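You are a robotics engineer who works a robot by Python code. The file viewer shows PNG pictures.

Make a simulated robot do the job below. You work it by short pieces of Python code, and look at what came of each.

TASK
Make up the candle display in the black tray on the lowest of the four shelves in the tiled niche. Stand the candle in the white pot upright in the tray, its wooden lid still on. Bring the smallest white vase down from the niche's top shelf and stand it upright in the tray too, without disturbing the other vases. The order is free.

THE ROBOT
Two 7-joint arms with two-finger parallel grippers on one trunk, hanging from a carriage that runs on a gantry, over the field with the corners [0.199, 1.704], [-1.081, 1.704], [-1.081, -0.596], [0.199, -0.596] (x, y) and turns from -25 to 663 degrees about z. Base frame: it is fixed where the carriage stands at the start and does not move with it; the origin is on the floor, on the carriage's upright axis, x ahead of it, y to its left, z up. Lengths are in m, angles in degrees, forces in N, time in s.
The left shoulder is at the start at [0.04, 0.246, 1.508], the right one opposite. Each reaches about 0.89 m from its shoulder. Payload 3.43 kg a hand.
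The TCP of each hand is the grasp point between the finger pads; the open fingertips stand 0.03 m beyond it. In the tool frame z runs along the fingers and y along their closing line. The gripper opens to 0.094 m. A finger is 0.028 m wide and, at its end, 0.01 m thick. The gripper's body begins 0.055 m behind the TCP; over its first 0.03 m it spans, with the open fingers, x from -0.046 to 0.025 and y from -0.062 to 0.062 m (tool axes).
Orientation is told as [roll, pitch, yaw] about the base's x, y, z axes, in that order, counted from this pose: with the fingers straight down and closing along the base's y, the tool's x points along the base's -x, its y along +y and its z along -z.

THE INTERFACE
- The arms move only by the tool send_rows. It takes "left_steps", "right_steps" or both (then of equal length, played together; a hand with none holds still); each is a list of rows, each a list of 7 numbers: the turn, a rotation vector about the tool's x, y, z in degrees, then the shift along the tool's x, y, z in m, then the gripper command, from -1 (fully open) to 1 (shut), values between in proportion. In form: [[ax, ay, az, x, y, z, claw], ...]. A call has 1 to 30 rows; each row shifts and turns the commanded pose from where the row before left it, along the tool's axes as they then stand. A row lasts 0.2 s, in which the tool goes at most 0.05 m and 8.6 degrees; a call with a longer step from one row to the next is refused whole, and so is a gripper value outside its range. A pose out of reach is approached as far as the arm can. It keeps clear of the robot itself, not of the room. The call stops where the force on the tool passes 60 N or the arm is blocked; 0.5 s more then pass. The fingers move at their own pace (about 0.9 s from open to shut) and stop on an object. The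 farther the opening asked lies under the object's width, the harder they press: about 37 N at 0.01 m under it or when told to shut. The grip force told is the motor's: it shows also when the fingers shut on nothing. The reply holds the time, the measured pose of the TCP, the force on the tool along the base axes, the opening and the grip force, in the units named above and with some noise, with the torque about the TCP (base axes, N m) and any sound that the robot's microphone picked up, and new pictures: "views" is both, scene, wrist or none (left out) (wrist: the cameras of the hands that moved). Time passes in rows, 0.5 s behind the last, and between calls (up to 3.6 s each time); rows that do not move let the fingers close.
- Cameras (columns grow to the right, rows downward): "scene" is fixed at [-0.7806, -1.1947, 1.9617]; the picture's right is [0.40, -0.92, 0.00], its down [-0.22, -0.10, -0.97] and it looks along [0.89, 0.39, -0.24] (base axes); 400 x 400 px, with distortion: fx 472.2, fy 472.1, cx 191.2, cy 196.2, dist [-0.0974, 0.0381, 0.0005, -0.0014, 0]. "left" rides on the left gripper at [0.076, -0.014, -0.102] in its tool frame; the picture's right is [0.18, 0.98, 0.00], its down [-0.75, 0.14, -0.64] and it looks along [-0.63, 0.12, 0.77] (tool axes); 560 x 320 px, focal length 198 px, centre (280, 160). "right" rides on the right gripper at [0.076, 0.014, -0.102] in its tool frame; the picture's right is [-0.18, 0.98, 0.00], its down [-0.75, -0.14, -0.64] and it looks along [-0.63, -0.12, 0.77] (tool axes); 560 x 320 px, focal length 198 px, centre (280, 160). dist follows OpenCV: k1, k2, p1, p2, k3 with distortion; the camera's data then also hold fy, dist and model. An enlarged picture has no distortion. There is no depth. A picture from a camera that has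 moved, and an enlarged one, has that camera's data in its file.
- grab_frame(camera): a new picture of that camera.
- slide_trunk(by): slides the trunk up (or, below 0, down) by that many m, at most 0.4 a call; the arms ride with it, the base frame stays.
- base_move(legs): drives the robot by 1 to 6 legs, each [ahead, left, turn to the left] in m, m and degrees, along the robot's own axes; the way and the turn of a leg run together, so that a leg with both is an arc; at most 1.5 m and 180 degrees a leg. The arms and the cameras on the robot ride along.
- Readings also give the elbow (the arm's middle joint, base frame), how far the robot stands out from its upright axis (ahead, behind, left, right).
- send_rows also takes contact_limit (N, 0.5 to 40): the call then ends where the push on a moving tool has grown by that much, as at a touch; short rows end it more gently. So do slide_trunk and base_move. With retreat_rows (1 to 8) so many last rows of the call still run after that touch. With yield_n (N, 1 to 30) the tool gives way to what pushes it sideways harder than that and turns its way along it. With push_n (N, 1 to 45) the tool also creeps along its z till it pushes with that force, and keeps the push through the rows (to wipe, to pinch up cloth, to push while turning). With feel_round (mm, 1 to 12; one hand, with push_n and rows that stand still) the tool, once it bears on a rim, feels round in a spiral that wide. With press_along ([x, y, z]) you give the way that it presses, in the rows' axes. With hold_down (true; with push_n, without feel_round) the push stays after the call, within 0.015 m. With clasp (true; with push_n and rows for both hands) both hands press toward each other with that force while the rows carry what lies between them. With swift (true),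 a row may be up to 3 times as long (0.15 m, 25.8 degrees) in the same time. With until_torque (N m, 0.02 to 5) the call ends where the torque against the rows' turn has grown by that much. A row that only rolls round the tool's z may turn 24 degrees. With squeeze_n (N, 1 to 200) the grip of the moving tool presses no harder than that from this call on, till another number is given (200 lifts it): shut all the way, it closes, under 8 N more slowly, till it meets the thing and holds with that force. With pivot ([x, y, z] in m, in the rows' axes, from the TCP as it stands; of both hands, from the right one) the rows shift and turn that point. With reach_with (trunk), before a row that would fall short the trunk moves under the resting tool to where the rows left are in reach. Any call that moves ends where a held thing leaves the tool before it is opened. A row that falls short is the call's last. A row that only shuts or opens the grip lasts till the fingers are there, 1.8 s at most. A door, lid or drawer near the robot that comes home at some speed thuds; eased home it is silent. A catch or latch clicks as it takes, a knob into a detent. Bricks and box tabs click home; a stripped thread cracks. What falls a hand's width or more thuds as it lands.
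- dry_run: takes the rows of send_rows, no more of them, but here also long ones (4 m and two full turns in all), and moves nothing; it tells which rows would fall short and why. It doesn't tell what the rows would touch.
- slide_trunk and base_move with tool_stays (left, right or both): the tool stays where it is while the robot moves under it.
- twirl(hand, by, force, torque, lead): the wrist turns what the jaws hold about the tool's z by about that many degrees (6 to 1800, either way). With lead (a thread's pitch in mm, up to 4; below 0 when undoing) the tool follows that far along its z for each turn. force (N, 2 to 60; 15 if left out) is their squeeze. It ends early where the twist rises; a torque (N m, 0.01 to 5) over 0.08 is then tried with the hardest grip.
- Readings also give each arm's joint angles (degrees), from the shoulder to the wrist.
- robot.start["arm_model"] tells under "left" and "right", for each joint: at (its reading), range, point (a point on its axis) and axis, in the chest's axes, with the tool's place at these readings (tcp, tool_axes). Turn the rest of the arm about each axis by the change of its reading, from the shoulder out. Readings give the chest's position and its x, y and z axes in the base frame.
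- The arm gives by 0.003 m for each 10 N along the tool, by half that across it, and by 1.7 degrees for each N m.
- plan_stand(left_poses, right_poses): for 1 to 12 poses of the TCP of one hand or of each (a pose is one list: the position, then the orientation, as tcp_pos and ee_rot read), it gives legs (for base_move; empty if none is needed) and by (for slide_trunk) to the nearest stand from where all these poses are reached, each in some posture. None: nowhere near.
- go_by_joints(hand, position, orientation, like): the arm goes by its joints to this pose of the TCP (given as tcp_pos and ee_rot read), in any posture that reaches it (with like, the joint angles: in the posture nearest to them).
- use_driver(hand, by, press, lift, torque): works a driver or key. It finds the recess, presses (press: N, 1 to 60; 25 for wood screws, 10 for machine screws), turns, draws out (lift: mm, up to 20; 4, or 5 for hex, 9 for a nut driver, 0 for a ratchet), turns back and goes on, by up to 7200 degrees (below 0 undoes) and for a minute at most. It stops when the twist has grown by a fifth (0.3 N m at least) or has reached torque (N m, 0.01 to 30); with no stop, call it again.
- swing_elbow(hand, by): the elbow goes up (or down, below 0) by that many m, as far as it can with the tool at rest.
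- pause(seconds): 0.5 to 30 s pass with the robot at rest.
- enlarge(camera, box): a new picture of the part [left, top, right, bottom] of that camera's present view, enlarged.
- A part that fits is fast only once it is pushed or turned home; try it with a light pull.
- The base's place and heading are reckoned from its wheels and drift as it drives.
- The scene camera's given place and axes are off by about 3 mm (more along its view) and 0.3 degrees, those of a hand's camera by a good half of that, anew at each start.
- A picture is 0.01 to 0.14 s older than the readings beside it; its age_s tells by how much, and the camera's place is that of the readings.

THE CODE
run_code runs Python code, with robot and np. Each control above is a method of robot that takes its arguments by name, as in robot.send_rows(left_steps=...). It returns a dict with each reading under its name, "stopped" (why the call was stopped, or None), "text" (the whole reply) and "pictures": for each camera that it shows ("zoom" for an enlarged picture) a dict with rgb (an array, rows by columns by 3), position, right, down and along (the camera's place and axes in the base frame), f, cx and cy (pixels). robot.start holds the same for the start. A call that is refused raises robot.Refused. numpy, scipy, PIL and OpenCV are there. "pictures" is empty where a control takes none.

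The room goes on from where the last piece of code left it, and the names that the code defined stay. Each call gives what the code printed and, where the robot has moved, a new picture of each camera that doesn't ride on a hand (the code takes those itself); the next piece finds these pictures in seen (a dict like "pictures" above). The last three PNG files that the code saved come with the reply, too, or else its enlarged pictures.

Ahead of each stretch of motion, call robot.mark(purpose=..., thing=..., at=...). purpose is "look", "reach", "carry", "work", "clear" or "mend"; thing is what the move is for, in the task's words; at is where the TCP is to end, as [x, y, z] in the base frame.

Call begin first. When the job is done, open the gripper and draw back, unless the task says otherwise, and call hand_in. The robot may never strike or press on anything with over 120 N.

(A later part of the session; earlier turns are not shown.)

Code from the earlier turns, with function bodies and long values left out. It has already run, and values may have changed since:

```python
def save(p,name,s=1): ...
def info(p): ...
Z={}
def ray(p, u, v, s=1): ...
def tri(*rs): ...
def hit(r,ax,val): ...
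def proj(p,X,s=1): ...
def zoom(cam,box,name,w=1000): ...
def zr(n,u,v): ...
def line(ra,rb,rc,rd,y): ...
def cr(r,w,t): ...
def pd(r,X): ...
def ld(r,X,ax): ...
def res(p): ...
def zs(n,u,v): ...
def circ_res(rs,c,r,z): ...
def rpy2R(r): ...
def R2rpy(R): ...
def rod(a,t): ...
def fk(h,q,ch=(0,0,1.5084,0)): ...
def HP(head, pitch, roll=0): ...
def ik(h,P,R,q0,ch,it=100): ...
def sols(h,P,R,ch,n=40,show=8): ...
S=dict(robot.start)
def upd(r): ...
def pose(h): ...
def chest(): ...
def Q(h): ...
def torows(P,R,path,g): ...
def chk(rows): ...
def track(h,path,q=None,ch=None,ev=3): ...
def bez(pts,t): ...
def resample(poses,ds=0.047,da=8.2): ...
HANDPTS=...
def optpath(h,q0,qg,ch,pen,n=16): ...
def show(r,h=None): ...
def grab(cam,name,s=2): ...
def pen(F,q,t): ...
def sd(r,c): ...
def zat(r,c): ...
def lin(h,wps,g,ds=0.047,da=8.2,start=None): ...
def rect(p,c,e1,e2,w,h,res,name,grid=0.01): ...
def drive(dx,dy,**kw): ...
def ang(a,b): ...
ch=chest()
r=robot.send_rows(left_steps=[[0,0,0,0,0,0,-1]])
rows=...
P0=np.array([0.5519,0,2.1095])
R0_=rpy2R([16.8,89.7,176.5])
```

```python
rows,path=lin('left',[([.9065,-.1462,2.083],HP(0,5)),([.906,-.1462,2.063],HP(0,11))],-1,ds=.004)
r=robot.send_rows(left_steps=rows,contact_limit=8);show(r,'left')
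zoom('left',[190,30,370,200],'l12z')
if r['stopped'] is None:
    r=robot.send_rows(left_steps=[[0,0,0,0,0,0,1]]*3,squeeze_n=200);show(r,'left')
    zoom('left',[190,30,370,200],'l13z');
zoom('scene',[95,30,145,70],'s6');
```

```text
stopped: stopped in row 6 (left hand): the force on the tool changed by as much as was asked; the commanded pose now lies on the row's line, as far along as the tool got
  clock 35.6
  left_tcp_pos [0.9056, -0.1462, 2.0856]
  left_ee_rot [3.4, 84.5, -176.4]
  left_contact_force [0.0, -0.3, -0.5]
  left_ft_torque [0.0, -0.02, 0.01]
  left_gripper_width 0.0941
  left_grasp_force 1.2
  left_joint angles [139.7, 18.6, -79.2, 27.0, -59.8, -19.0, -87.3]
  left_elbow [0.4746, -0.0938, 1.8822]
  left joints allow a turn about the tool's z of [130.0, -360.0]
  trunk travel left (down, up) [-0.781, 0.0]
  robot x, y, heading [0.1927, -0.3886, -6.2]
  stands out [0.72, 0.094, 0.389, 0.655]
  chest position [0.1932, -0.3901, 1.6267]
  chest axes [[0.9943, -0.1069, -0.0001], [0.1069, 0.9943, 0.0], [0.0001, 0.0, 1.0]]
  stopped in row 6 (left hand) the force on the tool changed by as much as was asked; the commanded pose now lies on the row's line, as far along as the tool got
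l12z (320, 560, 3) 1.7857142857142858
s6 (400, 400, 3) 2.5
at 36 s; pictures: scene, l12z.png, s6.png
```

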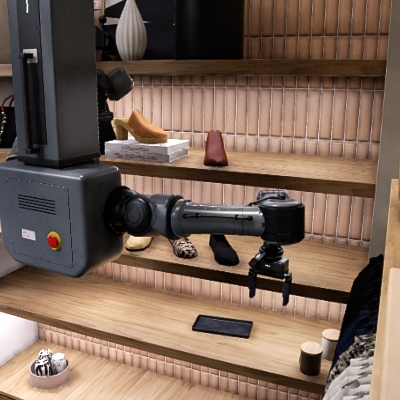

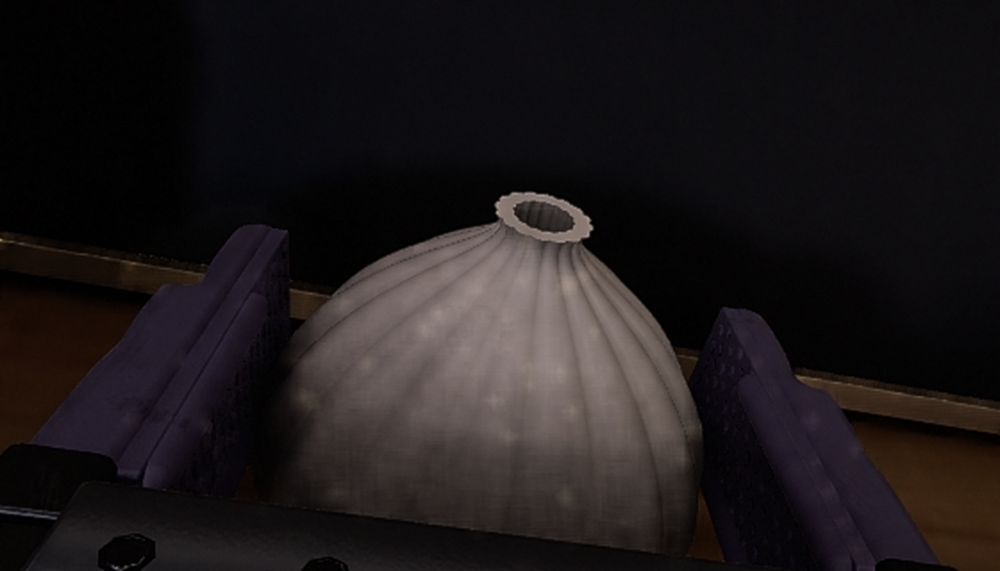

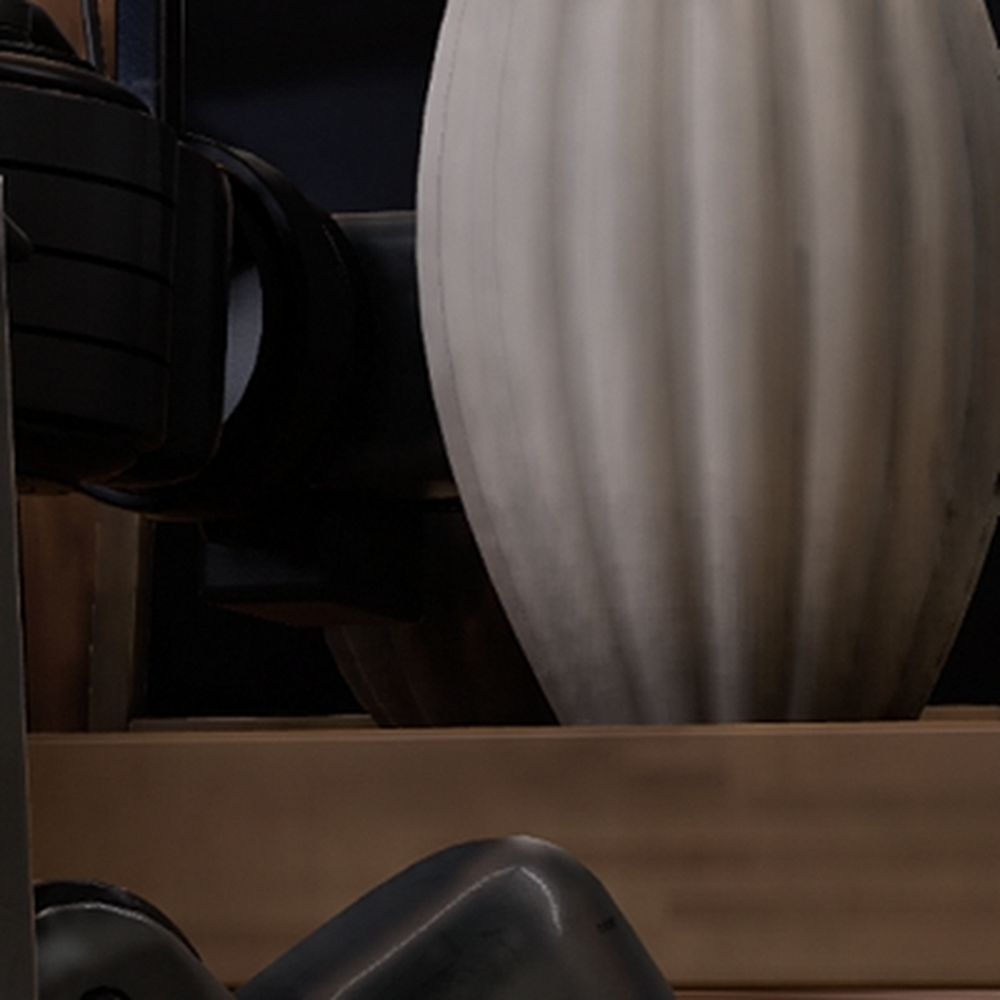

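```python
P,R=pose('left');z_=Z['l12z'];Rc=np.c_[z_['right'],z_['down'],z_['along']];RcT=R.T@Rc;ocT=R.T@(np.array(z_['position'])-P);print(ocT)
def tray_(n,u,v):
    z=Z[n];d=np.array([(u/z['s']-z['cx'])/z['f'],(v/z['s']-z['cy'])/z['f'],1]);d=RcT@d;return ocT,d/np.linalg.norm(d)
for n,a,b,c_ in[('l5z',(477,95),(598,120),(538,107)),('l6z',(489,43),(615,68),(552,55)),('l7z',(499,57),(614,81),(556,69)),('l8z',(503,59),(619,84),(561,71)),('l11z',(479,239),(583,262),(531,250)),('l12z',(495,206),(593,228),(544,216))]:
    r1=tray_(n,*a);r2=tray_(n,*b);rc=tray_(n,*c_);D=0.0167/ang(r1,r2);w=zr(n,*c_);D2=np.linalg.norm(hit(w,2,2.121)-w[0]);print(n,rc[0]+D*rc[1],rc[0]+D2*rc[1],hit(w,2,2.121))
def bright(n,g=.55):
    im=(255*(np.asarray(Z[n]['rgb'])/255.)**g).astype(np.uint8);save({'rgb':im},n+'.png',Z[n]['s'])
zoom('left',[150,90,260,185],'fl');bright('fl');zoom('left',[300,110,410,205],'fr');bright('fr');zoom('left',[270,80,310,115],'mo');bright('mo')
```

```text
[ 0.0772 -0.0157 -0.1017]
l5z [ 0.0333 -0.0019  0.0139] [ 0.0328 -0.0017  0.0151] [ 0.9262 -0.1477  2.121 ]
l6z [ 0.0404 -0.0015  0.0138] [ 0.0403 -0.0015  0.0141] [ 0.9254 -0.1481  2.121 ]
l7z [ 0.0485 -0.0018  0.0128] [ 0.0484 -0.0018  0.0131] [ 0.9271 -0.1492  2.121 ]
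l8z [ 0.0487 -0.0012  0.0114] [ 0.0484 -0.0011  0.0127] [ 0.9268 -0.1498  2.121 ]
l11z [ 0.0234 -0.0003  0.0063] [ 0.0235 -0.0004  0.006 ] [ 0.9127 -0.1462  2.121 ]
l12z [ 0.0364 -0.0002  0.007 ] [ 0.0363 -0.0002  0.0073] [ 0.9163 -0.1458  2.121 ]
fl (320, 560, 3) 1.7857142857142858
fr (320, 560, 3) 1.7857142857142858
mo (320, 560, 3) 1.7857142857142858
at 36 s; pictures: fl.png, fr.png, mo.png
```

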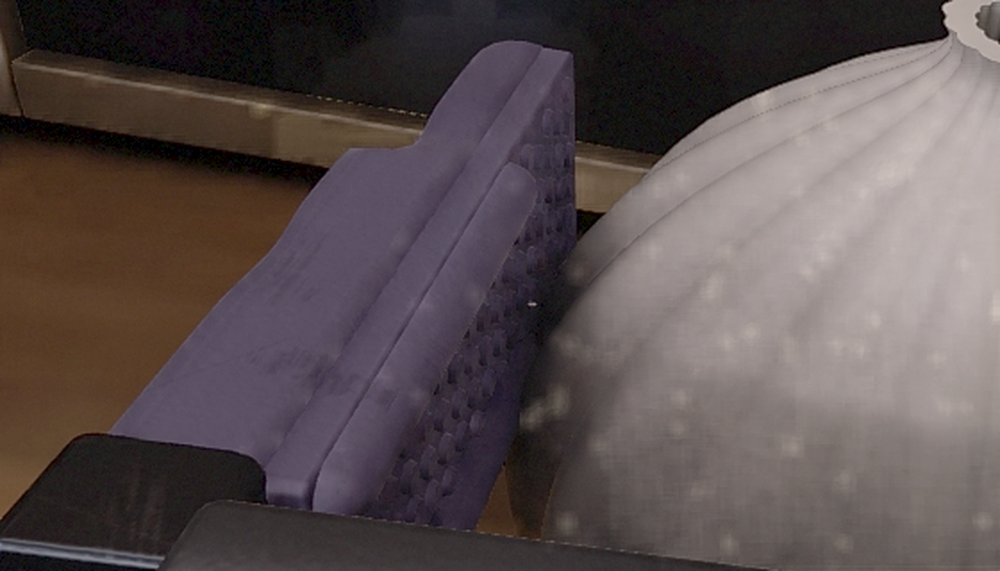

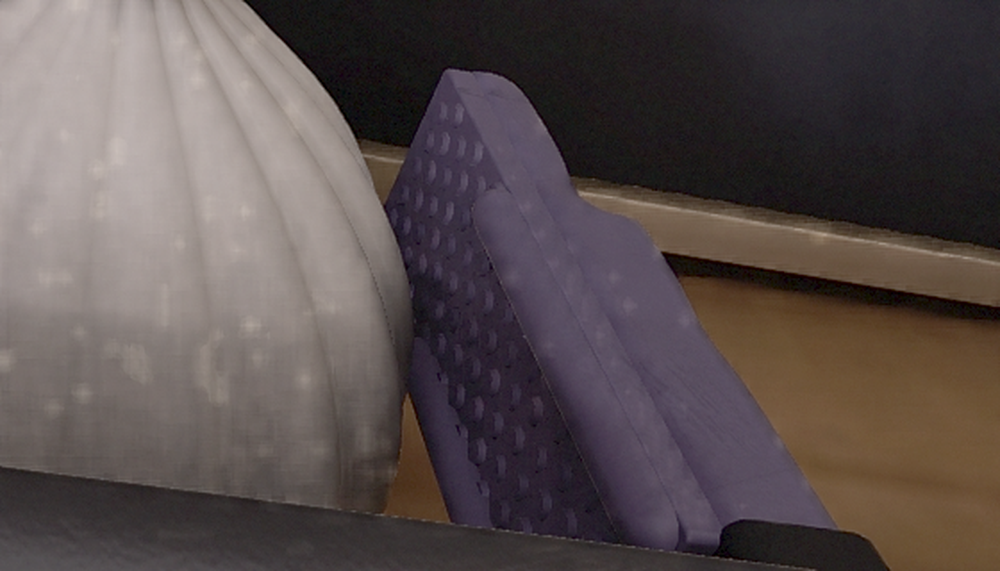

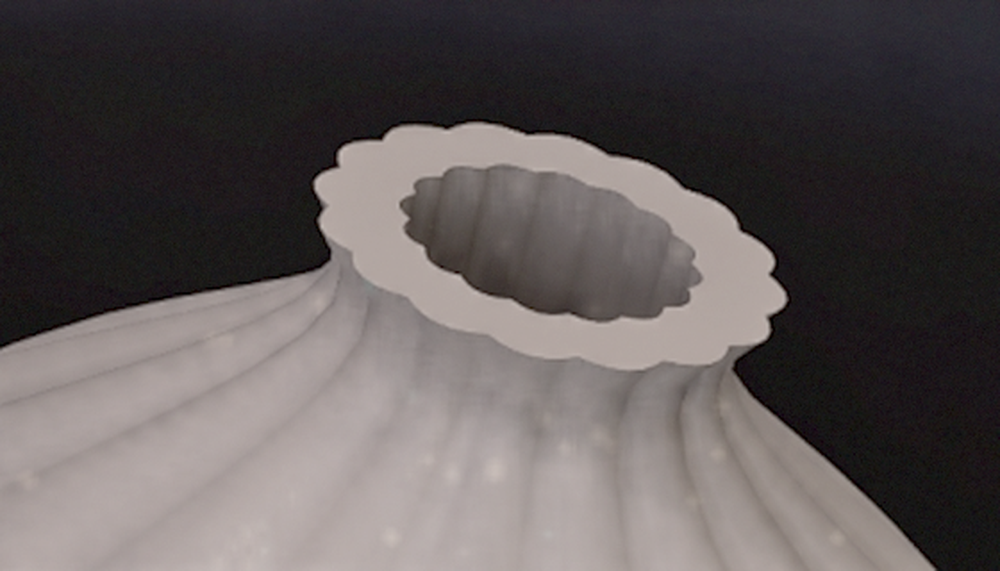

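```python
rows,path=lin('left',[([.897,-.147,2.084],HP(0,7)),([.896,-.147,2.0665],HP(0,11)),([.909,-.147,2.064],HP(0,11))],-1,ds=.004)
r=robot.send_rows(left_steps=rows,contact_limit=8);show(r,'left')
zoom('left',[190,30,370,200],'l12z')
if r['stopped'] is None:
    r=robot.send_rows(left_steps=[[0,0,0,0,0,0,1]]*3,squeeze_n=200);show(r,'left')
    zoom('left',[190,30,370,200],'l13z');
zoom('scene',[95,30,145,70],'s6');
```

```text
stopped: None
  clock 38.3
  left_tcp_pos [0.9086, -0.1459, 2.0672]
  left_ee_rot [-1.0, 78.7, 179.0]
  left_contact_force [-2.5, 0.4, 4.3]
  left_ft_torque [0.06, -0.07, -0.01]
  left_gripper_width 0.0941
  left_grasp_force 1.2
  left_joint angles [141.0, 10.3, -78.7, 9.6, -63.2, -15.6, -94.9]
  left_elbow [0.4694, -0.1405, 1.8958]
  left joints allow a turn about the tool's z of [70.0, -280.0]
  trunk travel left (down, up) [-0.781, 0.0]
  robot x, y, heading [0.1927, -0.3886, -6.2]
  stands out [0.723, 0.094, 0.381, 0.655]
  chest position [0.1934, -0.39, 1.6269]
  chest axes [[0.9943, -0.1069, 0.0003], [0.1069, 0.9943, 0.0001], [-0.0003, -0.0001, 1.0]]
l12z (320, 560, 3) 1.7857142857142858
stopped: None
  clock 39.4
  left_tcp_pos [0.9086, -0.1459, 2.0669]
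  left_ee_rot [-1.3, 78.5, 178.9]
  left_contact_force [-1.2, -0.4, 4.2]
  left_mean force [-1.32, -0.02, 4.32]
  left_ft_torque [0.05, -0.03, 0.03]
  left_gripper_width 0.0929
  left_grasp_force 33.6
  left_joint angles [140.8, 9.7, -74.4, 7.4, -62.7, -18.7, -98.3]
  left_elbow [0.4682, -0.1438, 1.8951]
  left joints allow a turn about the tool's z of [70.0, -280.0]
  trunk travel left (down, up) [-0.781, 0.0]
  robot x, y, heading [0.1928, -0.3886, -6.2]
  stands out [0.723, 0.094, 0.381, 0.655]
  chest position [0.1935, -0.3901, 1.6268]
  chest axes [[0.9943, -0.107, 0.0003], [0.107, 0.9943, 0.0001], [-0.0003, -0.0001, 1.0]]
l13z (320, 560, 3) 1.7857142857142858
s6 (400, 400, 3) 2.5
at 39 s; pictures: scene, l12z.png, l13z.png, s6.png
```

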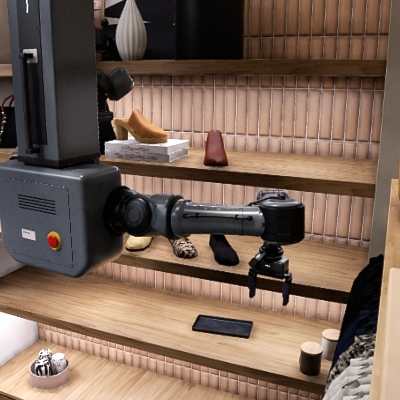

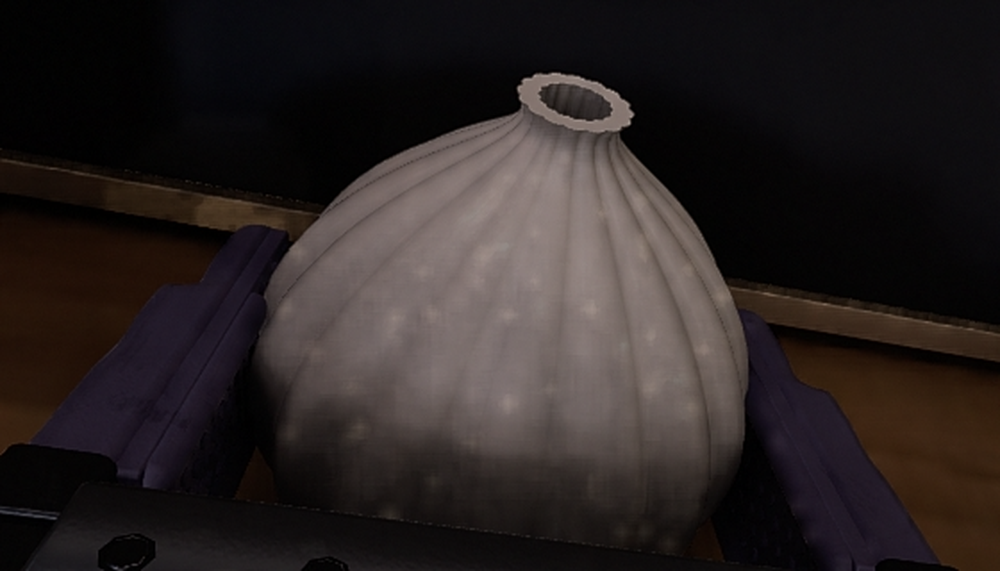

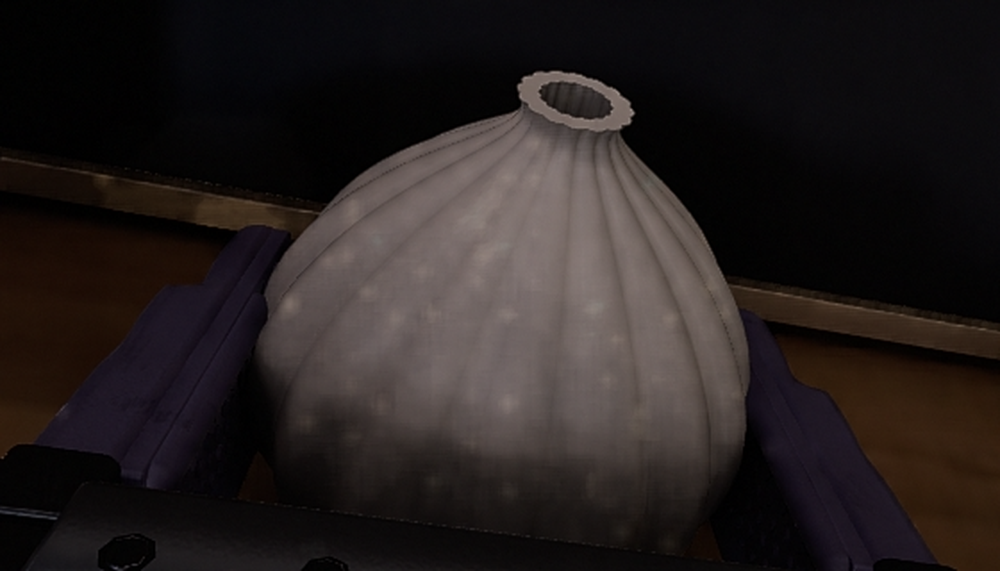

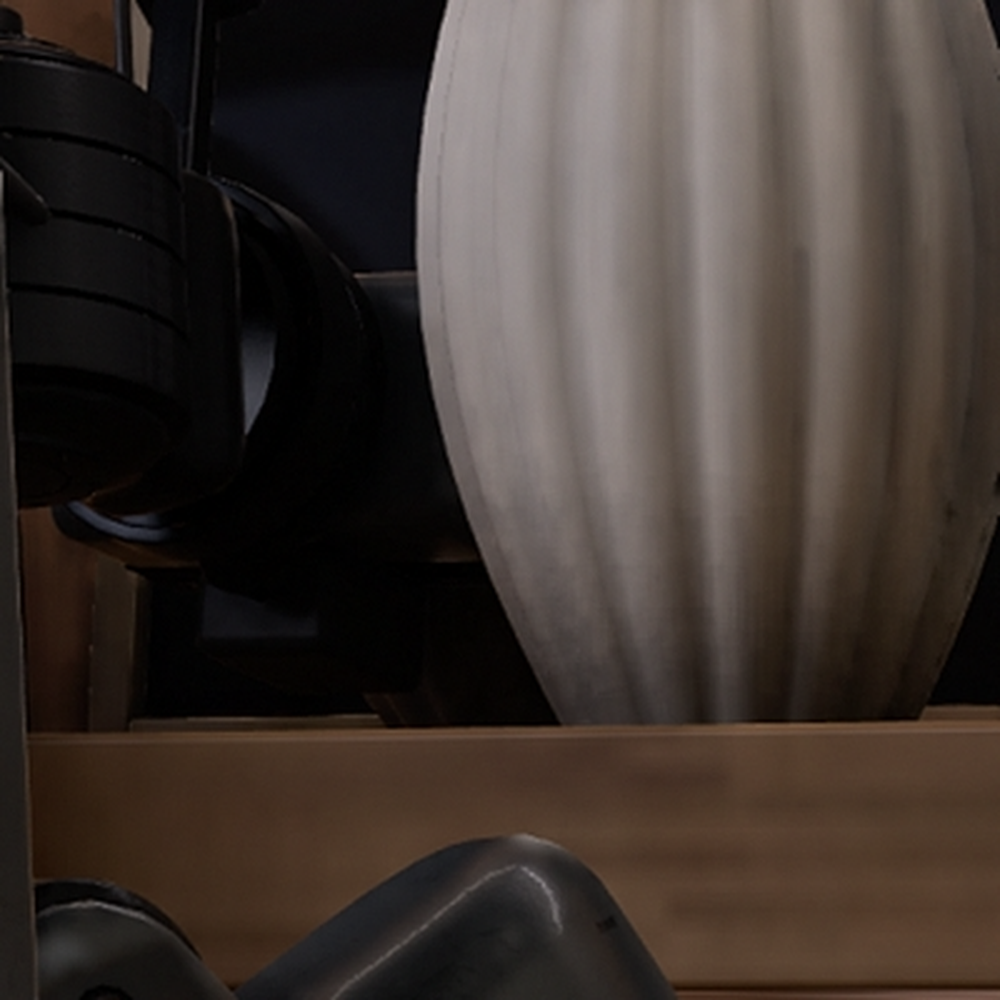

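```python
def mouth(n,a,b,c_):
    r1=tray_(n,*a);r2=tray_(n,*b);rc=tray_(n,*c_);D=0.0167/ang(r1,r2);w=zr(n,*c_);print(n,'tool',rc[0]+D*rc[1],'world',w[0]+D*w[1])
mouth('l13z',(517,87),(635,114),(576,101))
P,R=pose('left');Pgr,Rgr=P,R
robot.mark(purpose='carry',thing='smallest white vase',at=[.885,-.545,0.996])
rows,path=lin('left',[(P+[-.024,0,.016],R)],1,ds=.005);print(robot.dry_run(left_steps=rows)['text'])
r=robot.send_rows(left_steps=rows+[[0,0,0,0,0,0,1]]*3);show(r,'left')
zoom('left',[190,30,370,200],'l14z');zoom('scene',[95,30,145,70],'s6');
```

```text
l13z tool [ 0.0561 -0.0007 -0.0012] world [ 0.9177 -0.1468  2.1197]
every row is in reach
stopped: None
  clock 41.3
  left_tcp_pos [0.8847, -0.1447, 2.0818]
  left_ee_rot [-1.8, 78.2, 178.3]
  left_contact_force [0.5, 0.7, -1.9]
  left_mean force [0.07, -0.06, -2.03]
  left_ft_torque [0.01, 0.02, -0.01]
  left_gripper_width 0.0909
  left_grasp_force 37.1
  left_joint angles [139.8, 14.3, -59.6, 16.3, -65.8, -33.3, -100.9]
  left_elbow [0.4686, -0.1114, 1.8948]
  left joints allow a turn about the tool's z of [130.0, -360.0]
  trunk travel left (down, up) [-0.781, 0.0]
  robot x, y, heading [0.1928, -0.3886, -6.2]
  stands out [0.699, 0.094, 0.393, 0.655]
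  chest position [0.1932, -0.3902, 1.6269]
  chest axes [[0.9943, -0.107, -0.0001], [0.107, 0.9943, -0.0001], [0.0002, 0.0001, 1.0]]
l14z (320, 560, 3) 1.7857142857142858
s6 (400, 400, 3) 2.5
at 41 s; pictures: scene, l14z.png, s6.png
```

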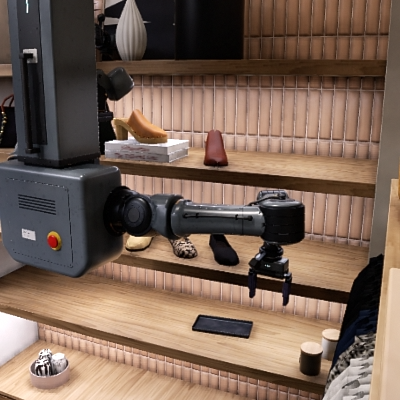

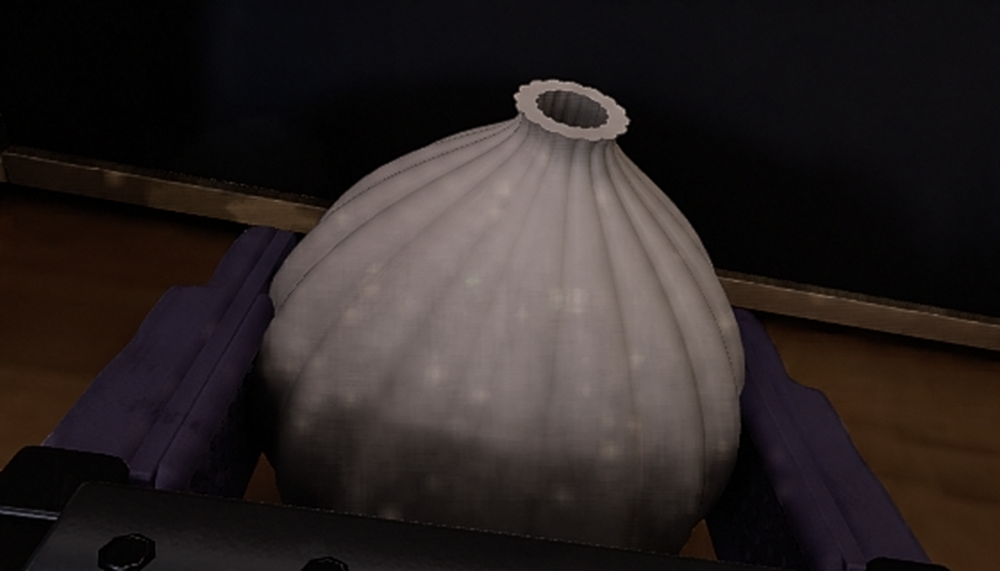

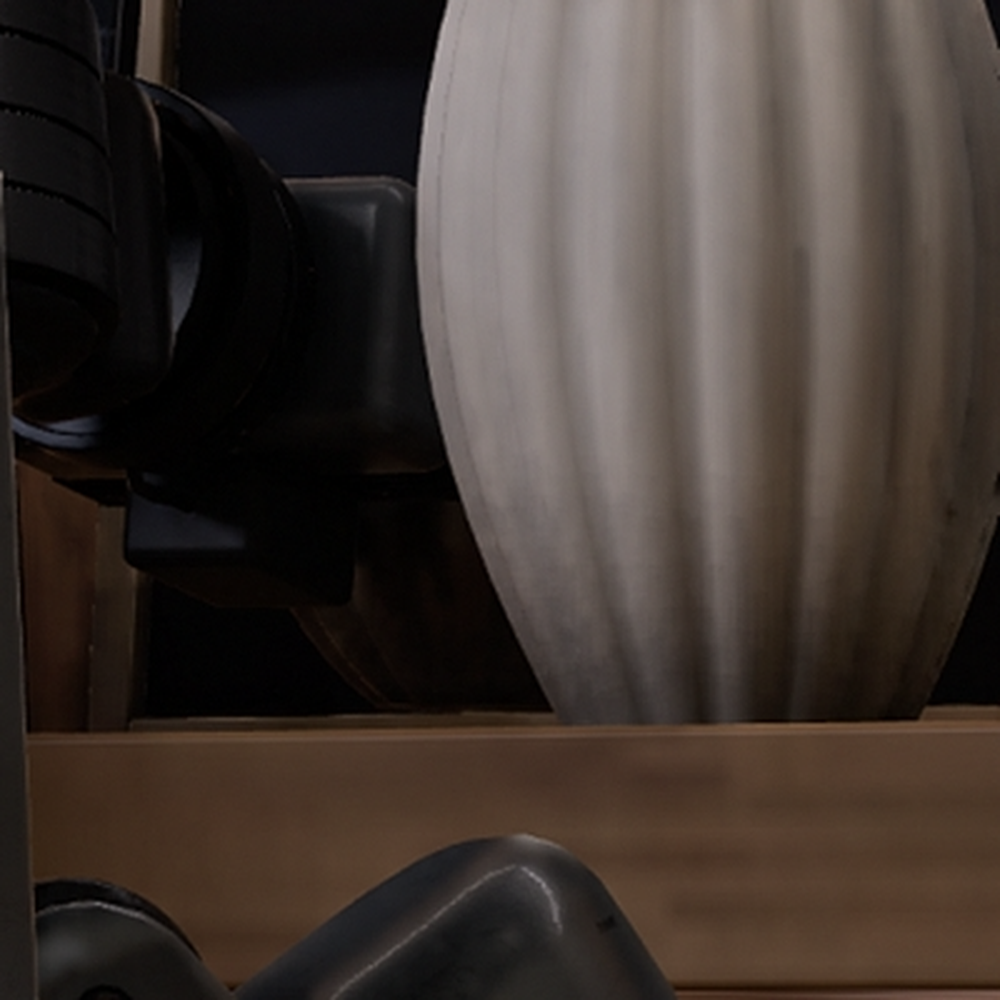

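```python
for i in range(2):
    r=upd(robot.pause(seconds=1));print(r['left_gripper_width'],r['left_grasp_force'],r['left_mean force'])
zoom('left',[190,30,370,200],'l15z')
P,R=pose('left');ch=chest()
F=fk('left',Q('left'),ch);print('j5 ends',F[2][4]+.043*F[3][4],F[2][4]-.043*F[3][4])
rows,path=lin('left',[([.85,-.145,2.086],Rgr),([.78,-.145,2.086],Rgr)],1,ds=.015);track('left',path,ev=1);print(robot.dry_run(left_steps=rows)['text'])
```

```text
0.0908 36.8 [0.03, -0.11, -2.14]
0.0908 36.7 [0.4, -0.08, -2.18]
l15z (320, 560, 3) 1.7857142857142858
j5 ends [ 0.6118 -0.1394  2.136 ] [ 0.6552 -0.0687  2.1134]
0 [ 0.872 -0.145  2.083] [140.  17. -60.  23. -69. -34. -96.] 0.0 el [ 0.469 -0.099  1.89 ] j5 [ 0.621 -0.102  2.131]
1 [ 0.859 -0.145  2.085] [140.  19. -60.  28. -72. -35. -92.] 0.0 el [ 0.469 -0.086  1.888] j5 [ 0.609 -0.101  2.135]
2 [ 0.846 -0.145  2.086] [140.  21. -60.  32. -75. -36. -89.] 0.0 el [ 0.468 -0.076  1.886] j5 [ 0.597 -0.1    2.138]
3 [ 0.833 -0.145  2.086] [140.  22. -59.  37. -78. -37. -85.] 0.0 el [ 0.467 -0.067  1.884] j5 [ 0.585 -0.1    2.14 ]
4 [ 0.819 -0.145  2.086] [140.  24. -58.  40. -81. -37. -82.] 0.0 el [ 0.465 -0.06   1.882] j5 [ 0.573 -0.099  2.143]
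5 [ 0.806 -0.145  2.086] [140.  25. -57.  43. -84. -38. -80.] 0.0 el [ 0.464 -0.054  1.881] j5 [ 0.561 -0.099  2.145]
6 [ 0.793 -0.145  2.086] [145.  27. -70.  48. -84. -27. -73.] 0.0001 el [ 0.445 -0.04   1.89 ] j5 [ 0.541 -0.112  2.148]
7 [ 0.78  -0.145  2.086] [148.  29. -76.  52. -84. -22. -68.] 0.0 el [ 0.433 -0.031  1.895] j5 [ 0.525 -0.119  2.149]
every row is in reach
at 43 s; pictures: scene, l15z.png
```

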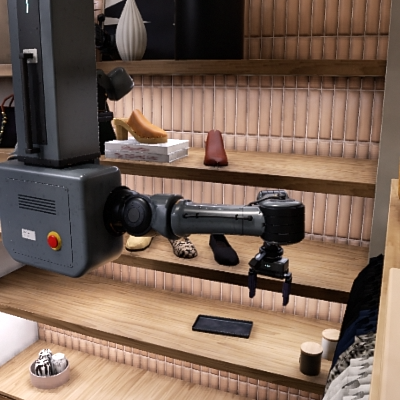

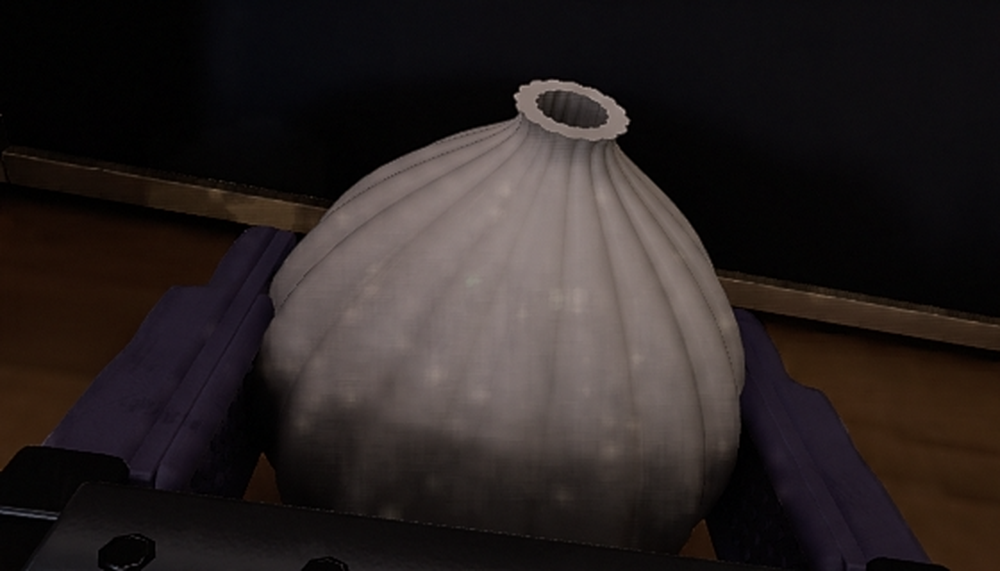

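```python
robot.mark(purpose='carry',thing='smallest white vase',at=[.885,-.545,0.996])
r=robot.send_rows(left_steps=rows);show(r,'left')
if r['stopped'] is None and abs(S['left_tcp_pos'][1]+.145)<.004 and S['left_gripper_width']>.09:
    r=drive(0.575-S['left_tcp_pos'][0],0,contact_limit=6);show(r,'left')
grab('left','l16');zoom('left',[190,30,370,200],'l16z');zoom('scene',[85,0,175,90],'top3');
```

```text
stopped: None
  clock 45.5
  left_tcp_pos [0.7796, -0.1457, 2.0853]
  left_ee_rot [-1.7, 78.3, 178.4]
  left_contact_force [-0.1, 0.1, -2.7]
  left_ft_torque [-0.01, 0.01, -0.01]
  left_gripper_width 0.0908
  left_grasp_force 36.6
  left_joint angles [148.1, 29.0, -76.7, 52.3, -83.8, -21.4, -68.2]
  left_elbow [0.4317, -0.0304, 1.8962]
  left joints allow a turn about the tool's z of [110.0, -240.0]
  trunk travel left (down, up) [-0.781, 0.0]
  robot x, y, heading [0.1928, -0.3886, -6.2]
  stands out [0.596, 0.094, 0.457, 0.655]
  chest position [0.1932, -0.3902, 1.6273]
  chest axes [[0.9943, -0.107, -0.0001], [0.107, 0.9943, -0.0001], [0.0001, 0.0001, 1.0]]
stopped: None
  clock 50.0
  left_tcp_pos [0.5765, -0.1457, 2.0855]
  left_ee_rot [-1.7, 78.1, 178.2]
  left_contact_force [0.1, -0.1, -1.3]
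  left_ft_torque [-0.02, 0.05, -0.01]
  left_gripper_width 0.0908
  left_grasp_force 36.7
  left_joint angles [148.0, 28.9, -76.7, 52.3, -83.8, -21.5, -68.2]
  left_elbow [0.2274, -0.0296, 1.895]
  trunk travel left (down, up) [-0.781, 0.0]
  robot x, y, heading [-0.0105, -0.3887, -6.2]
  stands out [0.596, 0.094, 0.457, 0.655]
  chest position [-0.0108, -0.3894, 1.6273]
  chest axes [[0.9943, -0.107, -0.0001], [0.107, 0.9943, 0.0], [0.0001, 0.0, 1.0]]
l16z (320, 560, 3) 1.7857142857142858
top3 (400, 400, 3) 2.5
at 50 s; pictures: scene, l16.png, l16z.png, top3.png
```

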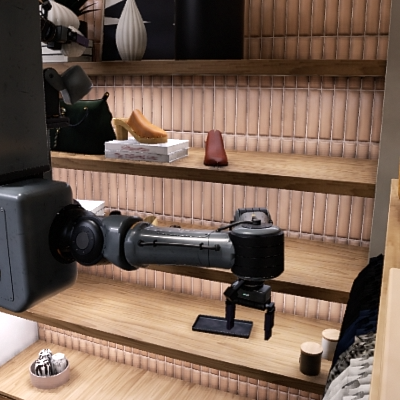

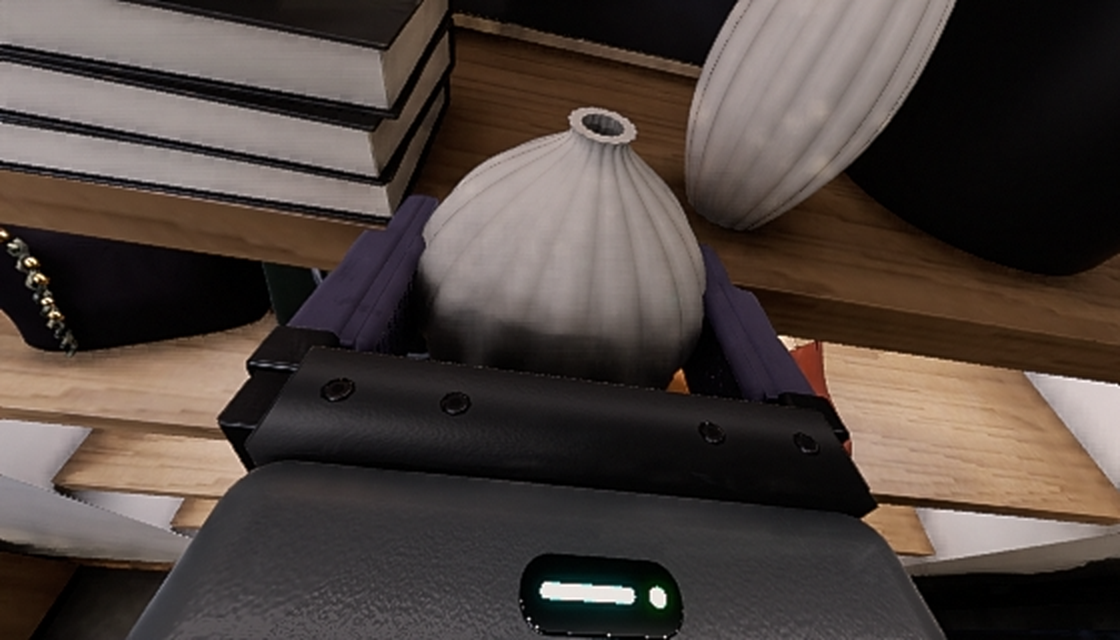

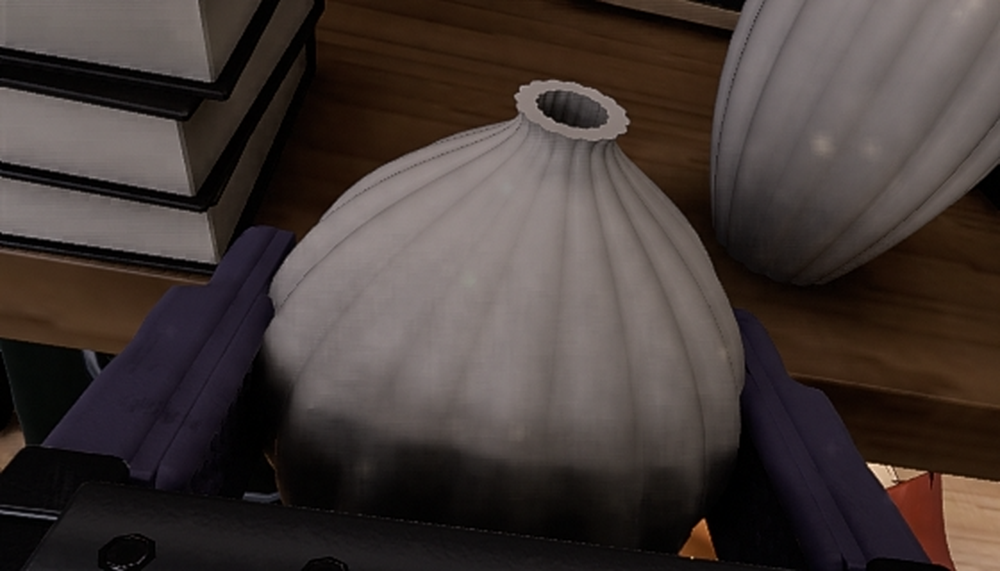

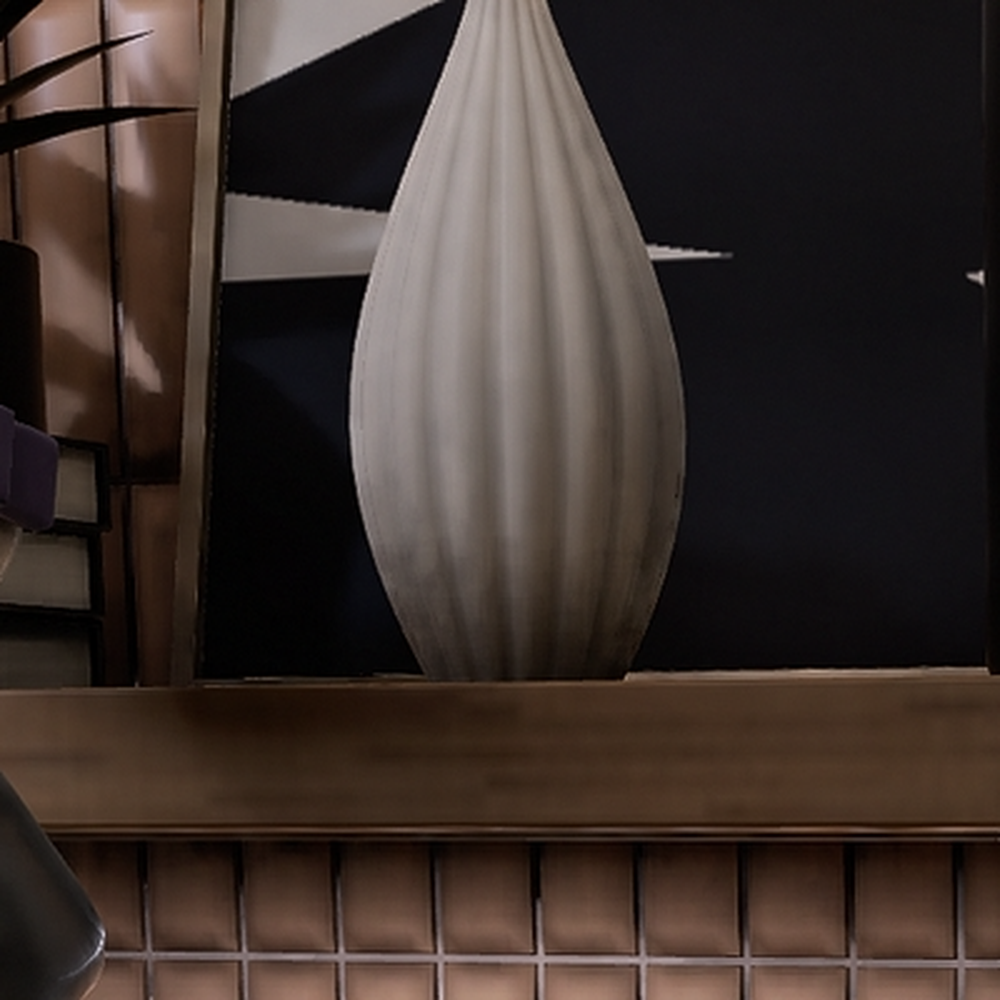

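```python
P,R=pose('left');c0=chest()
for cz,hd in[(1.30,-8),(1.38,-8),(1.24,-8)]:
    dz=cz-c0[2];ch=(c0[0],c0[1],cz,c0[3]);Ps=P+[0,0,dz]
    ps=[(bez([Ps,[.57,-.17,1.2],[.575,-.50,1.06]],t),HP(hd*t,11.3)) for t in np.linspace(0,1,50)]
    path=resample(ps,.035);print('---',cz,hd);q=track('left',path,None,ch,6)
    rows=torows(Ps,R,path,1);print(robot.dry_run(left_steps=rows)['text'])
    ch=(.19,c0[1],cz,c0[3])
    q=track('left',[(bez([[.775,-.5,1.06],[.884,-.545,1.03],[.884,-.545,.997]],t),HP(hd,11.3)) for t in np.linspace(0,1,7)],q,ch,6)
```

```text
--- 1.3 -8
0 [ 0.576 -0.148  1.724] [146.  35. -77.  65. -84. -22. -61.] 0.0 el [0.234 0.001 1.548] j5 [ 0.322 -0.121  1.789]
6 [ 0.574 -0.174  1.519] [130.  54. -80. 111. -81. -31. -35.] 0.0 el [0.25  0.086 1.451] j5 [ 0.329 -0.143  1.601]
12 [ 0.573 -0.238  1.322] [114.  52. -92. 129. -74. -54. -20.] 0.0 el [0.295 0.074 1.394] j5 [ 0.356 -0.202  1.427]
18 [ 0.573 -0.356  1.154] [  96.   29. -103.  118.  -70.  -79.   -9.] 0.0001 el [ 0.379 -0.046  1.325] j5 [ 0.389 -0.325  1.269]
23 [ 0.575 -0.5    1.06 ] [  90.    2. -114.   92.  -57.  -79.   -9.] 0.0 el [ 0.391 -0.202  1.29 ] j5 [ 0.393 -0.462  1.175]
every row is in reach
0 [ 0.775 -0.5    1.06 ] [  90.    2. -114.   93.  -58.  -79.   -9.] 0.0 el [ 0.592 -0.202  1.289] j5 [ 0.593 -0.462  1.175]
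6 [ 0.884 -0.545  0.997] [  89.  -15. -138.   57.  -30.  -55.  -16.] 0.0 el [ 0.563 -0.293  1.27 ] j5 [ 0.67  -0.497  1.104]
--- 1.38 -8
0 [ 0.576 -0.147  1.804] [146.  35. -77.  66. -84. -22. -61.] 0.0 el [0.234 0.002 1.627] j5 [ 0.322 -0.121  1.869]
6 [ 0.574 -0.169  1.597] [130.  54. -80. 111. -80. -31. -36.] 0.0 el [0.248 0.089 1.528] j5 [ 0.329 -0.138  1.679]
12 [ 0.573 -0.218  1.395] [113.  56. -92. 130. -70. -55. -25.] 0.0 el [0.28  0.093 1.462] j5 [ 0.356 -0.179  1.498]
18 [ 0.573 -0.313  1.21 ] [ 106.   36. -124.  123.  -28.  -78.  -35.] 0.0 el [ 0.355 -0.002  1.445] j5 [ 0.388 -0.252  1.312]
24 [ 0.575 -0.469  1.075] [  88.    6. -126.   94.  -22.  -82.  -33.] 0.0 el [ 0.393 -0.175  1.348] j5 [ 0.398 -0.403  1.178]
25 [ 0.575 -0.5    1.06 ] [  85.    1. -126.   88.  -21.  -81.  -33.] 0.0 el [ 0.388 -0.203  1.332] j5 [ 0.397 -0.432  1.163]
every row is in reach
0 [ 0.775 -0.5    1.06 ] [  85.    1. -126.   88.  -21.  -81.  -33.] 0.0 el [ 0.589 -0.203  1.332] j5 [ 0.597 -0.432  1.163]
6 [ 0.884 -0.545  0.997] [  74.  -15. -137.   43.  -11.  -55.  -35.] 0.0 el [ 0.544 -0.291  1.267] j5 [ 0.672 -0.478  1.094]
--- 1.24 -8
0 [ 0.576 -0.148  1.665] [146.  35. -77.  65. -84. -22. -61.] 0.0 el [0.234 0.001 1.488] j5 [ 0.321 -0.121  1.73 ]
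6 [ 0.574 -0.178  1.466] [131.  52. -80. 110. -81. -30. -35.] 0.0 el [0.252 0.081 1.395] j5 [ 0.329 -0.147  1.547]
12 [ 0.573 -0.253  1.279] [116.  48. -91. 127. -77. -52. -16.] 0.0 el [0.302 0.058 1.348] j5 [ 0.353 -0.22   1.384]
18 [ 0.573 -0.384  1.127] [ 108.   17. -111.  114.  -84.  -68.   15.] 0.0001 el [ 0.38  -0.112  1.335] j5 [ 0.371 -0.38   1.239]
22 [ 0.575 -0.5    1.06 ] [ 101.   -3. -115.   94.  -77.  -69.   14.] 0.0 el [ 0.381 -0.231  1.292] j5 [ 0.374 -0.489  1.172]
every row is in reach
0 [ 0.775 -0.5    1.06 ] [ 101.   -3. -115.   94.  -78.  -69.   14.] 0.0 el [ 0.582 -0.231  1.291] j5 [ 0.574 -0.49   1.172]
6 [ 0.884 -0.545  0.997] [  98.  -15. -135.   64.  -38.  -53.   -9.] 0.0 el [ 0.565 -0.29   1.26 ] j5 [ 0.667 -0.505  1.104]
at 50 s; pictures: scene
```

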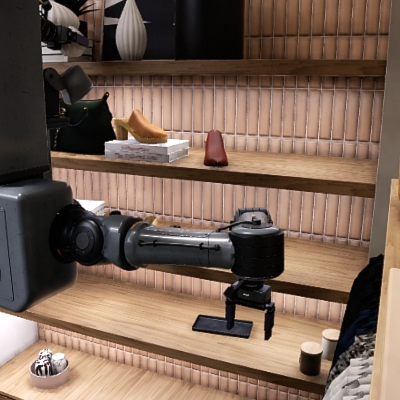

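```python
cz=1.25;hd=-8;dz=cz-c0[2];ch=(c0[0],c0[1],cz,c0[3]);Ps=P+[0,0,dz]
ps=[(bez([Ps,[.57,-.17,1.25],[.575,-.36,1.11]],t),HP(hd*t,11.3)) for t in np.linspace(0,1,50)]
ps+=[(bez([[.575,-.36,1.11],[.58,-.47,1.035],[.70,-.53,1.04]],t),HP(hd,11.3)) for t in np.linspace(0,1,30)[1:]]
path=resample(ps,.034);q=track('left',path,None,ch,2)
rows=torows(Ps,R,path,1);chk(rows);print(robot.dry_run(left_steps=rows)['text'])
ch=(.17,c0[1]-.017,cz,c0[3]);track('left',[(np.array([.884,-.545,.997]),HP(hd,11.3))],q,ch)
print([ (p.round(3),round((p+HANDPTS@r.T)[:,2].max(),3)) for p,r in path if p[0]>.585])
```

```text
0 [ 0.576 -0.148  1.675] [146.  35. -77.  65. -84. -22. -61.] 0.0 el [0.234 0.    1.498] j5 [ 0.321 -0.121  1.741]
2 [ 0.575 -0.153  1.609] [141.  43. -78.  84. -84. -23. -51.] 0.0 el [0.241 0.041 1.463] j5 [ 0.322 -0.126  1.68 ]
4 [ 0.574 -0.161  1.544] [136.  49. -78.  98. -83. -26. -43.] 0.0 el [0.246 0.067 1.431] j5 [ 0.325 -0.131  1.619]
6 [ 0.574 -0.172  1.478] [131.  53. -79. 110. -81. -30. -37.] 0.0 el [0.249 0.085 1.403] j5 [ 0.328 -0.139  1.559]
8 [ 0.573 -0.186  1.414] [126.  56. -82. 119. -78. -35. -31.] 0.0 el [0.254 0.095 1.38 ] j5 [ 0.333 -0.15   1.501]
10 [ 0.573 -0.204  1.35 ] [121.  57. -85. 125. -75. -42. -27.] 0.0 el [0.265 0.096 1.36 ] j5 [ 0.341 -0.165  1.445]
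12 [ 0.573 -0.228  1.288] [115.  55. -90. 129. -72. -51. -24.] 0.0 el [0.282 0.087 1.343] j5 [ 0.352 -0.185  1.39 ]
14 [ 0.573 -0.257  1.229] [109.  51. -94. 129. -67. -61. -23.] 0.0 el [0.307 0.068 1.324] j5 [ 0.365 -0.21   1.336]
16 [ 0.574 -0.294  1.175] [103.  45. -99. 127. -60. -69. -24.] 0.0 el [0.334 0.039 1.305] j5 [ 0.378 -0.241  1.283]
18 [ 0.574 -0.339  1.127] [ 100.   36. -106.  122.  -53.  -75.  -25.] 0.0001 el [ 0.36  -0.005  1.294] j5 [ 0.388 -0.282  1.235]
20 [ 0.579 -0.393  1.089] [  96.   26. -108.  114.  -50.  -79.  -25.] 0.0 el [ 0.383 -0.061  1.274] j5 [ 0.398 -0.335  1.197]
22 [ 0.602 -0.447  1.059] [  96.   15. -113.  102.  -44.  -76.  -25.] 0.0 el [ 0.394 -0.125  1.272] j5 [ 0.417 -0.389  1.168]
24 [ 0.644 -0.495  1.043] [  97.    5. -119.   87.  -37.  -68.  -26.] 0.0 el [ 0.393 -0.185  1.275] j5 [ 0.449 -0.435  1.15 ]
26 [ 0.7  -0.53  1.04] [  96.   -4. -123.   69.  -29.  -57.  -30.] 0.0 el [ 0.384 -0.234  1.266] j5 [ 0.49  -0.467  1.141]
27 rows; max turn 0.71 max shift 0.0331
every row is in reach
0 [ 0.884 -0.545  0.997] [  92.   -6. -128.   64.  -25.  -57.  -30.] 0.0 el [ 0.562 -0.263  1.242] j5 [ 0.674 -0.482  1.098]
[(array([ 0.588, -0.421,  1.073]), np.float64(1.202)), (array([ 0.602, -0.447,  1.059]), np.float64(1.189)), (array([ 0.621, -0.472,  1.049]), np.float64(1.179)), (array([ 0.644, -0.495,  1.043]), np.float64(1.172)), (array([ 0.671, -0.514,  1.04 ]), np.float64(1.169)), (array([ 0.7 , -0.53,  1.04]), np.float64(1.169))]
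at 50 s; pictures: scene
```

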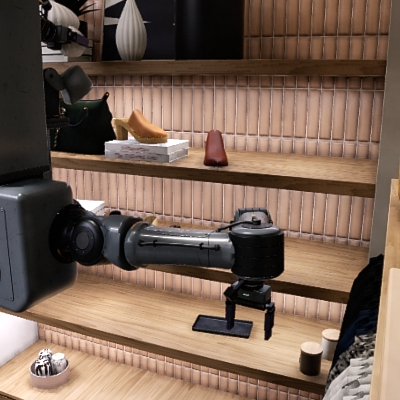

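```python
stud=tri(zr('lr',43,128),zs('top2',668,835));hdl=min((tri(zr('lr',84,165),zs('top2',*u)) for u in[(682,870),(675,900),(660,925),(640,945),(610,962),(575,968)]),key=lambda m:m[1][0]);print(stud,hdl,hit(zs('s1',500,781),2,1.662))
if min(stud[0][0],hdl[0][0])>0.67:
    robot.mark(purpose='carry',thing='smallest white vase',at=[.885,-.545,0.996])
    r=upd(robot.slide_trunk(by=float(dz)));print(r['stopped'],S['left_tcp_pos'],S['left_gripper_width'])
    if r['stopped'] is None and S['left_gripper_width']>.09:
        P,R=pose('left');rows=torows(P,R,path,1)
        r=robot.send_rows(left_steps=rows);show(r)
    grab('left','l17');zoom('scene',[140,250,280,390],'s7');grab('right','r3')
```

```text
(array([ 0.7914, -0.0435,  1.8451]), [0.0008, 0.0008]) (array([ 0.7623, -0.0717,  1.8287]), [0.0001, 0.0001]) [ 0.7699 -0.1065  1.662 ]
None [0.5776, -0.1452, 1.7087] 0.0908
stopped: None
  clock 61.1
  left_tcp_pos [0.7028, -0.5299, 1.0383]
  left_ee_rot [0.1, 78.6, 172.1]
  left_contact_force [-0.6, 0.3, -2.9]
  left_ft_torque [-0.02, 0.0, 0.0]
  left_gripper_width 0.0908
  left_grasp_force 36.6
  left_joint angles [97.9, -6.8, -127.2, 67.5, -32.6, -54.9, -22.7]
  left_elbow [0.3794, -0.2472, 1.2788]
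  right_tcp_pos [0.2765, -0.8946, 0.9759]
  right_ee_rot [0.0, -0.1, -6.2]
  right_contact_force [-0.1, 0.3, -0.5]
  right_ft_torque [0.0, -0.02, 0.02]
  right_gripper_width 0.0939
  right_grasp_force 0.0
  right_joint angles [-15.6, 95.2, 10.5, 119.4, -83.1, 1.9, 120.7]
  right_elbow [0.0053, -0.9781, 1.2747]
  left joints allow a turn about the tool's z of [170.0, -310.0]
  trunk travel left (down, up) [-0.404, 0.377]
  robot x, y, heading [-0.0106, -0.3886, -6.2]
  stands out [0.757, 0.094, 0.31, 0.655]
  chest position [-0.0096, -0.3895, 1.2494]
  chest axes [[0.9943, -0.1069, -0.0002], [0.1069, 0.9943, 0.0002], [0.0002, -0.0002, 1.0]]
s7 (400, 400, 3) 2.5
at 61 s; pictures: scene, l17.png, s7.png, r3.png
```

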